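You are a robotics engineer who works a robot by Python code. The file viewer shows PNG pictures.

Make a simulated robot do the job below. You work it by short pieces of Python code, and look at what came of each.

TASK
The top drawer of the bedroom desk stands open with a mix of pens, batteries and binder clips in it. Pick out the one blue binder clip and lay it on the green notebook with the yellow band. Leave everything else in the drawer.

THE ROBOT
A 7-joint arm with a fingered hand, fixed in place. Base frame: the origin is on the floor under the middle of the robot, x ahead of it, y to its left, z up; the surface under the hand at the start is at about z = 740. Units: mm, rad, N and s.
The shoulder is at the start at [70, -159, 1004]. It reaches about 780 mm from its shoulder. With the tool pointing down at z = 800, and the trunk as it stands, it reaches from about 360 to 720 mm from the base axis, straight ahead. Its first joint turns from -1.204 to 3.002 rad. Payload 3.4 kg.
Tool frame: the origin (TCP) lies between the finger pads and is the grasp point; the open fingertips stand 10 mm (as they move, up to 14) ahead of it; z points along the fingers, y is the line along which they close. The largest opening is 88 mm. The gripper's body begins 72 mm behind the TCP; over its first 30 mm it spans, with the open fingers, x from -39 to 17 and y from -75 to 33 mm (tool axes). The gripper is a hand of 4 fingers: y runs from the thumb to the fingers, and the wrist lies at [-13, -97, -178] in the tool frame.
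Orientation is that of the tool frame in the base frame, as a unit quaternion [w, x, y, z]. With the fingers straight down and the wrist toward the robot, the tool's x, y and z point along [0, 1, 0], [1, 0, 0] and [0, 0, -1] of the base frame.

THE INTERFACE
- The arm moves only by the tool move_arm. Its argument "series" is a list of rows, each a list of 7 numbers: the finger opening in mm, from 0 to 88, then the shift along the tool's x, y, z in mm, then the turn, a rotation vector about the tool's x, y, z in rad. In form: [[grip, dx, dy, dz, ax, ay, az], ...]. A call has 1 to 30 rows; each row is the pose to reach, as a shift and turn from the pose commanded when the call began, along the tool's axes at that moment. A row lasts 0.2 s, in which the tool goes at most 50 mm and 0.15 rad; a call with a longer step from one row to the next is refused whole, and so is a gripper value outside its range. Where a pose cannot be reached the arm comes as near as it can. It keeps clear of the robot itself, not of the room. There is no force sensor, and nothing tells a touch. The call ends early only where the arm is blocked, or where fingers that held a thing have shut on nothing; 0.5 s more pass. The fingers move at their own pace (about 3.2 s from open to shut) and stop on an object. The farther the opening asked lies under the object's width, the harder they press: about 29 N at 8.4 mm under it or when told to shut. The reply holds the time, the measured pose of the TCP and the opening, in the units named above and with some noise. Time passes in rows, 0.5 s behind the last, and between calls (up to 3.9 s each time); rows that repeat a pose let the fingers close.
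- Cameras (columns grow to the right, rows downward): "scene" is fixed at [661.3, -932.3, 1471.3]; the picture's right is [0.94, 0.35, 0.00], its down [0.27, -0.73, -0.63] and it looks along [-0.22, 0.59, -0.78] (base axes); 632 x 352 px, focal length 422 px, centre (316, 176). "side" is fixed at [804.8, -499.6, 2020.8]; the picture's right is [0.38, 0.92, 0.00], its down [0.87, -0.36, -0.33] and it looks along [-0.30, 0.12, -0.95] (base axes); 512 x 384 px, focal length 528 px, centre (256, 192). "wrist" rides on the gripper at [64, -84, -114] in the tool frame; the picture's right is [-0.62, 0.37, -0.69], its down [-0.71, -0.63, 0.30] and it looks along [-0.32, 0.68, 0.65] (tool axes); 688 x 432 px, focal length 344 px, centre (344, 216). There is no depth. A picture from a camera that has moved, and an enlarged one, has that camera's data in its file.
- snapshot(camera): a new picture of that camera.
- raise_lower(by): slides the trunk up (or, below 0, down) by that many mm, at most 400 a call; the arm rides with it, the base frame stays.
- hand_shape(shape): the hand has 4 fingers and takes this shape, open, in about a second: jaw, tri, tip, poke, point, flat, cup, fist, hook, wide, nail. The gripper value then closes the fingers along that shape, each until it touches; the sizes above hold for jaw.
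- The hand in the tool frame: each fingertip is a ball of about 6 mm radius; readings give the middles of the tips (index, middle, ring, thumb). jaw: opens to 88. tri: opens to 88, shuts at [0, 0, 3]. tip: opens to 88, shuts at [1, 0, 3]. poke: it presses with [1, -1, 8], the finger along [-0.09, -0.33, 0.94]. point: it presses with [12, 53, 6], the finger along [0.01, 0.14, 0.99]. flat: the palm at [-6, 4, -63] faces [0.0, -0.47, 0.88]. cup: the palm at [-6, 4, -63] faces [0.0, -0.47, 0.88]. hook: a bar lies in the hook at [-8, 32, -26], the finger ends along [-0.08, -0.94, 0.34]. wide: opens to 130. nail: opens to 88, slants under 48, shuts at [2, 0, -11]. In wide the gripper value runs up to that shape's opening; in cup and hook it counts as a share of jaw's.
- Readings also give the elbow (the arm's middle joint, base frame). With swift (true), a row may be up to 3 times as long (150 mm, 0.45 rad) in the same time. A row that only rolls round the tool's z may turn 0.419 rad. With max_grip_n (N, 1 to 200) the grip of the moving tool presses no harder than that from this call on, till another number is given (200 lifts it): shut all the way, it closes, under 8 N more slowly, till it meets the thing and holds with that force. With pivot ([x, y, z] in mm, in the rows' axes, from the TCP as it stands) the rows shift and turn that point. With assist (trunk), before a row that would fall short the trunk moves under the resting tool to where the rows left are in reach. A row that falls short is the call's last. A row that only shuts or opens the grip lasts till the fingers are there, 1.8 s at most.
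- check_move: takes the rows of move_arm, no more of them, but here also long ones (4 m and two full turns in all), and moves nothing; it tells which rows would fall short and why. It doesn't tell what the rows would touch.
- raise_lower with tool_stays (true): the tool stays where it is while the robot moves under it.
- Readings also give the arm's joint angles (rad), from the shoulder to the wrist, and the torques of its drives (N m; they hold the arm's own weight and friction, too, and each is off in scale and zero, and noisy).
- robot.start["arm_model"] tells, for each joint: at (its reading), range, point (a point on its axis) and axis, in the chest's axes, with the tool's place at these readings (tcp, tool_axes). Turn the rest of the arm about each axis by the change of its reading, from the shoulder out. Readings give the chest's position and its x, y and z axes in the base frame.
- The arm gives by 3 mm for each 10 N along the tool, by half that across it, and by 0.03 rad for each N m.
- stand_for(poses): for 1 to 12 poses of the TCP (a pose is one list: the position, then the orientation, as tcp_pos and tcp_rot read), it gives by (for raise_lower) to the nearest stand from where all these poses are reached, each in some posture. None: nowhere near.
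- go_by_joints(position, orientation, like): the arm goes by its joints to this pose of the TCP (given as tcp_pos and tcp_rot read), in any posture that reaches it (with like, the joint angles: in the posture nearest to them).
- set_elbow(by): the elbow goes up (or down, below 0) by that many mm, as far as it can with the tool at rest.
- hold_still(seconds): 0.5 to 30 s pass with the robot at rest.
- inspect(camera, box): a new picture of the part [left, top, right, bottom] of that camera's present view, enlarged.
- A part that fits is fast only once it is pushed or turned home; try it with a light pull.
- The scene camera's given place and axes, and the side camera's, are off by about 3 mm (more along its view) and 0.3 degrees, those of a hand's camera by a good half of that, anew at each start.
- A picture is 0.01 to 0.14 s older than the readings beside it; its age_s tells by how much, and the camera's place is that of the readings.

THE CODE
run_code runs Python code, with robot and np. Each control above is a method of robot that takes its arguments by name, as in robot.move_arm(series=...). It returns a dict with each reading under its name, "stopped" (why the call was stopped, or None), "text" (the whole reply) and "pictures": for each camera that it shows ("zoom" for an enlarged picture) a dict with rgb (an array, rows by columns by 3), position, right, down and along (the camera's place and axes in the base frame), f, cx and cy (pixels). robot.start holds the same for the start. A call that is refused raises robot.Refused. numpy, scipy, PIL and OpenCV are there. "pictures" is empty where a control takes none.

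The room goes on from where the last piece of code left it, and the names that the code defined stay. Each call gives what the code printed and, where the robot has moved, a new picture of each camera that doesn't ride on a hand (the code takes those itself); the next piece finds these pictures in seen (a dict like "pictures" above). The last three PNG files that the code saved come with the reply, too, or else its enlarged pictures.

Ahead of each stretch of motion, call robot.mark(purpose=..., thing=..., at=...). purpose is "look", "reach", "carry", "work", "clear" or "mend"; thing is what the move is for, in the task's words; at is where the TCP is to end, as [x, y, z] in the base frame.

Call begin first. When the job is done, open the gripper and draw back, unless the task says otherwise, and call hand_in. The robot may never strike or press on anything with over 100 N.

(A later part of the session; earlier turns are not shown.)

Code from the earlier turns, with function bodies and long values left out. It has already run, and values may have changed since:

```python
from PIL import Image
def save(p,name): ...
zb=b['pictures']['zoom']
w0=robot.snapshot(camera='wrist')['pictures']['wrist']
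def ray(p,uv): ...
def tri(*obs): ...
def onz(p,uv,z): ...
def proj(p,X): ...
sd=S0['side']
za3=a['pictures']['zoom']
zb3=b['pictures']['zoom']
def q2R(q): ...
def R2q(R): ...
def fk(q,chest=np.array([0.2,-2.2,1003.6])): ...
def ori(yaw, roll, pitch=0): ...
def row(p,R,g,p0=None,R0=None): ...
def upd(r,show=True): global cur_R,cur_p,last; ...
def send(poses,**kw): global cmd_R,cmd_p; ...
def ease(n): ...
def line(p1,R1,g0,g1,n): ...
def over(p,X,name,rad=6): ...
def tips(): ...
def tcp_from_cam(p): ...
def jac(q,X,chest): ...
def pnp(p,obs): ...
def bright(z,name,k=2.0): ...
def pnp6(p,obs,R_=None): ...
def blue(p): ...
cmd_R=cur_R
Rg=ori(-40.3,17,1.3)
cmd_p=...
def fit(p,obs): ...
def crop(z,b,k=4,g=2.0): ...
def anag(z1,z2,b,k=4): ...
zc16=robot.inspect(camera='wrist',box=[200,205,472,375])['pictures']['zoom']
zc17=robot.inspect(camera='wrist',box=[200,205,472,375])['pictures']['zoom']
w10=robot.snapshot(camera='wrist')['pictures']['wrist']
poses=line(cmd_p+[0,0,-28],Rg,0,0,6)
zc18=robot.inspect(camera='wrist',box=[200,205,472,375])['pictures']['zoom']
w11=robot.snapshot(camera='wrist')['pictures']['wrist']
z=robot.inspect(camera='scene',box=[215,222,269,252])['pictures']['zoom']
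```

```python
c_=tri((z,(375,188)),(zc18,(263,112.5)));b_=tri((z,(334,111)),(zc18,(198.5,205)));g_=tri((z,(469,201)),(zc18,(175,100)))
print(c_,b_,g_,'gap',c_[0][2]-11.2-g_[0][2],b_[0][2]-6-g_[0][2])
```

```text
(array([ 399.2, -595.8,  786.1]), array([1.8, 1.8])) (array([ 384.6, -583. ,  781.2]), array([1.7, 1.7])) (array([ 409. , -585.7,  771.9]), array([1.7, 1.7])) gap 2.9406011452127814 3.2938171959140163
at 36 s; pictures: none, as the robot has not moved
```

```python
r=send([(cmd_p+[0,0,-2.4],Rg,0)])
robot.mark(purpose='clear',thing='blue binder clip',at=[392,-570,905])
r=send([(cmd_p,Rg,66)])
w12=robot.snapshot(camera='wrist')['pictures']['wrist'];save(w12,'c.png')
z=robot.inspect(camera='scene',box=[215,222,269,252])['pictures']['zoom'];bright(z,'a.png',1.6)
```

```text
time_s: 36.8
tcp_pos: [386.3, -603.3, 783.0]
tcp_rot: [-0.054, 0.896, 0.418, 0.14]
gripper_width: 41.0
shape: tip
fingertips: [[-0.5, 22.3, 2.5], [-6.4, -2.0, -49.3], [-20.8, -2.8, -56.3], [0.2, -34.1, 2.1]]
joint angles: [2.588, 1.843, 1.157, 1.379, -1.84, -1.363, 0.307]
joint torques: [2.41, -10.64, 5.5, 2.98, 0.16, 0.43, 0.15]
elbow: [51.0, -436.1, 814.7]
joints allow a turn about the tool's z of: [1.92, -1.047]
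trunk travel left (down, up): [-487.0, 353.0]
chest position: [-0.6, -3.6, 864.2]
chest axes: [[1.0, 0.0, 0.0002], [0.0, 1.0, 0.0022], [-0.0002, -0.0022, 1.0]]
time_s: 38.1
tcp_pos: [386.4, -603.3, 783.0]
tcp_rot: [-0.054, 0.896, 0.418, 0.14]
gripper_width: 65.7
shape: tip
fingertips: [[0.0, 39.3, 3.0], [-7.4, -3.8, -40.7], [-21.2, -5.6, -47.7], [0.1, -39.8, 2.1]]
joint angles: [2.588, 1.843, 1.157, 1.379, -1.84, -1.363, 0.307]
joint torques: [3.03, -11.1, 5.32, 2.54, 0.21, 0.33, 0.14]
elbow: [51.0, -436.1, 814.7]
joints allow a turn about the tool's z of: [1.92, -1.047]
trunk travel left (down, up): [-487.0, 353.0]
chest position: [-0.6, -3.6, 864.2]
chest axes: [[1.0, 0.0, 0.0002], [0.0, 1.0, 0.0022], [-0.0002, -0.0022, 1.0]]
at 38 s; pictures: scene, side, c.png, a.png
```

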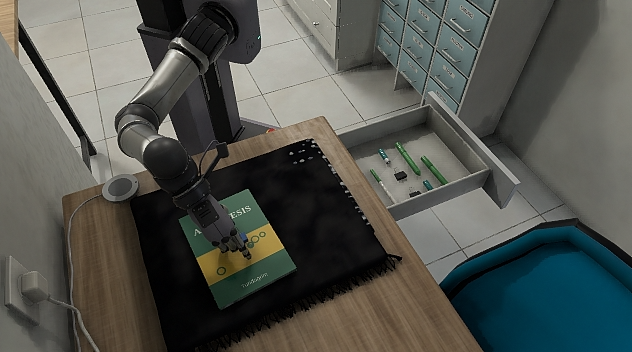

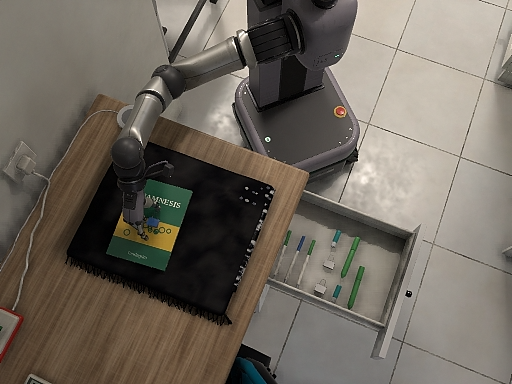

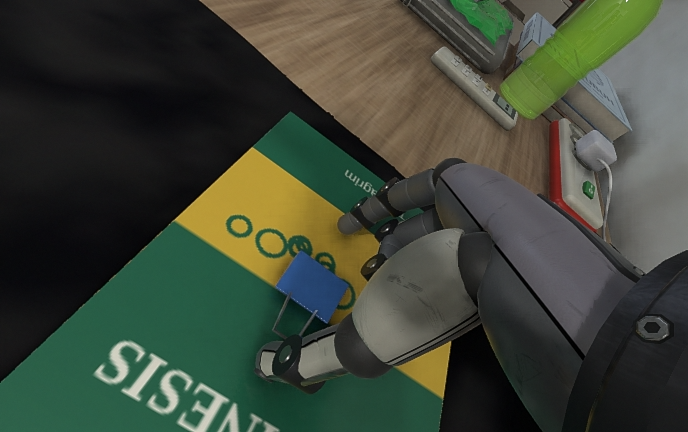

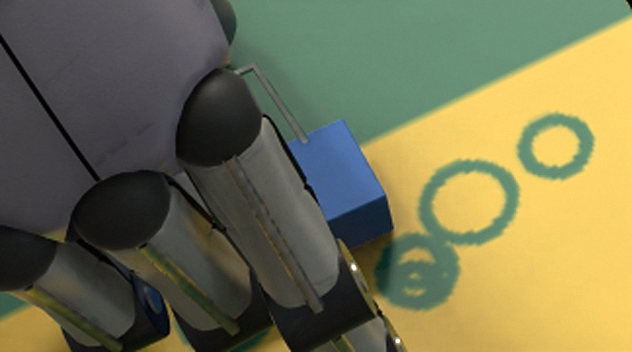

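```python
poses=line([392,-570,905],Rg,66,88,8)
ck=robot.check_move(series=[row(p,R,g,cmd_p,cmd_R) for p,R,g in poses]);print(ck['text'])
if 'every row is in reach' in ck['text']: r=send(poses)
z=robot.inspect(camera='scene',box=[130,170,400,320])['pictures']['zoom']
Image.fromarray(np.hstack([np.asarray(q['rgb']) for q in (za3,z)]).astype(np.uint8)).save('a.png')
zbn=robot.inspect(camera='side',box=[270,200,430,350])['pictures']['zoom']
Image.fromarray(np.hstack([np.asarray(q['rgb']) for q in (zb,zbn)]).astype(np.uint8)).save('b.png')
s1=robot.snapshot(camera='side')['pictures']['side']
Image.fromarray(np.hstack([np.asarray(q['rgb']) for q in (sd,s1)]).astype(np.uint8)).save('c.png')
```

```text
every row is in reach
fingertips at the last pose, as now bent (base frame): [[421.0, -595.0, 903.0], [375.0, -583.0, 942.0], [364.0, -593.0, 945.0], [360.0, -544.0, 902.0]]
time_s: 40.2
tcp_pos: [390.1, -570.8, 904.3]
tcp_rot: [-0.054, 0.896, 0.418, 0.14]
gripper_width: 80.7
shape: tip
fingertips: [[0.5, 48.8, 2.1], [-6.8, -3.3, -39.6], [-21.1, -5.4, -46.6], [0.4, -49.8, 1.1]]
joint angles: [2.649, 1.613, 1.302, 1.311, -1.827, -1.611, 0.4]
joint torques: [4.21, -11.52, 5.02, 2.85, 0.15, 0.23, 0.15]
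elbow: [84.3, -438.4, 874.5]
joints allow a turn about the tool's z of: [1.745, -1.047]
trunk travel left (down, up): [-487.0, 353.0]
chest position: [-0.6, -3.5, 864.2]
chest axes: [[1.0, 0.0, 0.0001], [0.0, 1.0, 0.0021], [-0.0001, -0.0021, 1.0]]
at 42 s; pictures: scene, side, a.png, b.png, c.png
```

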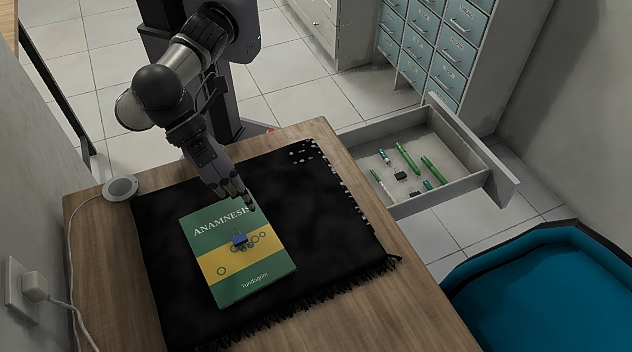

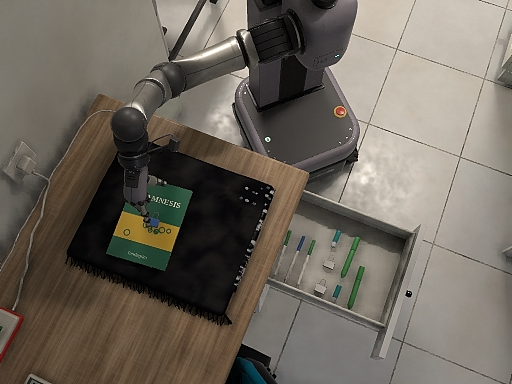

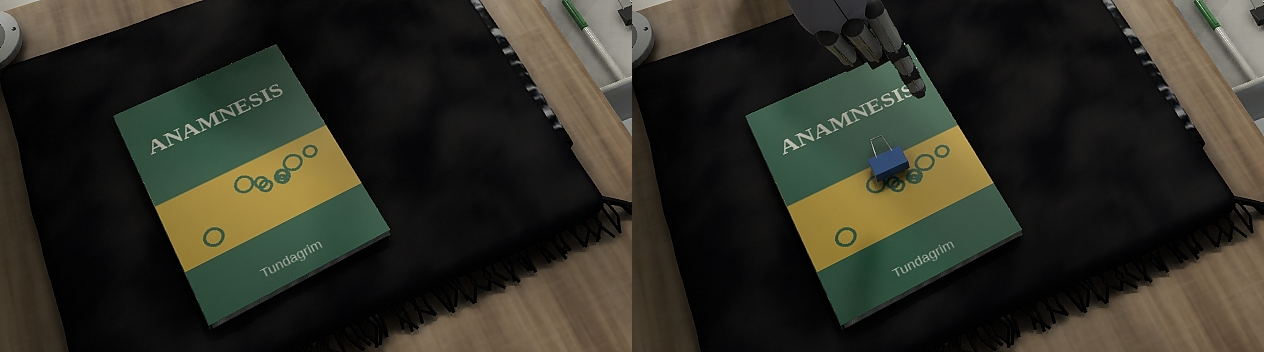

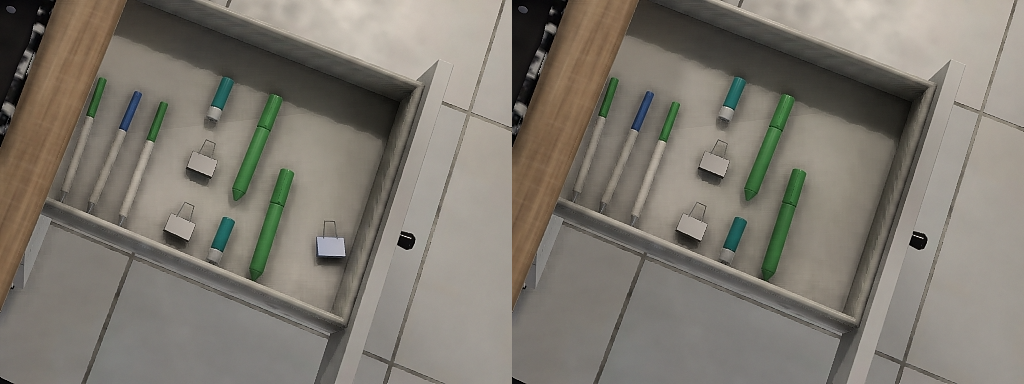

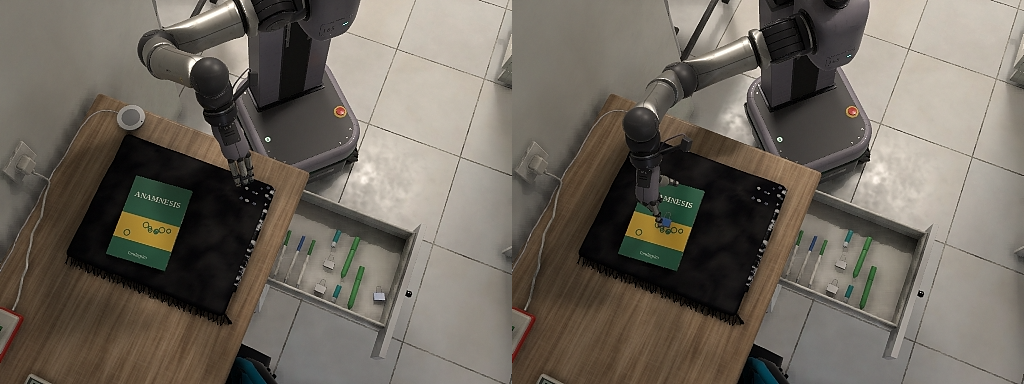

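Request:
hand_in()

```text
Handed in.
```

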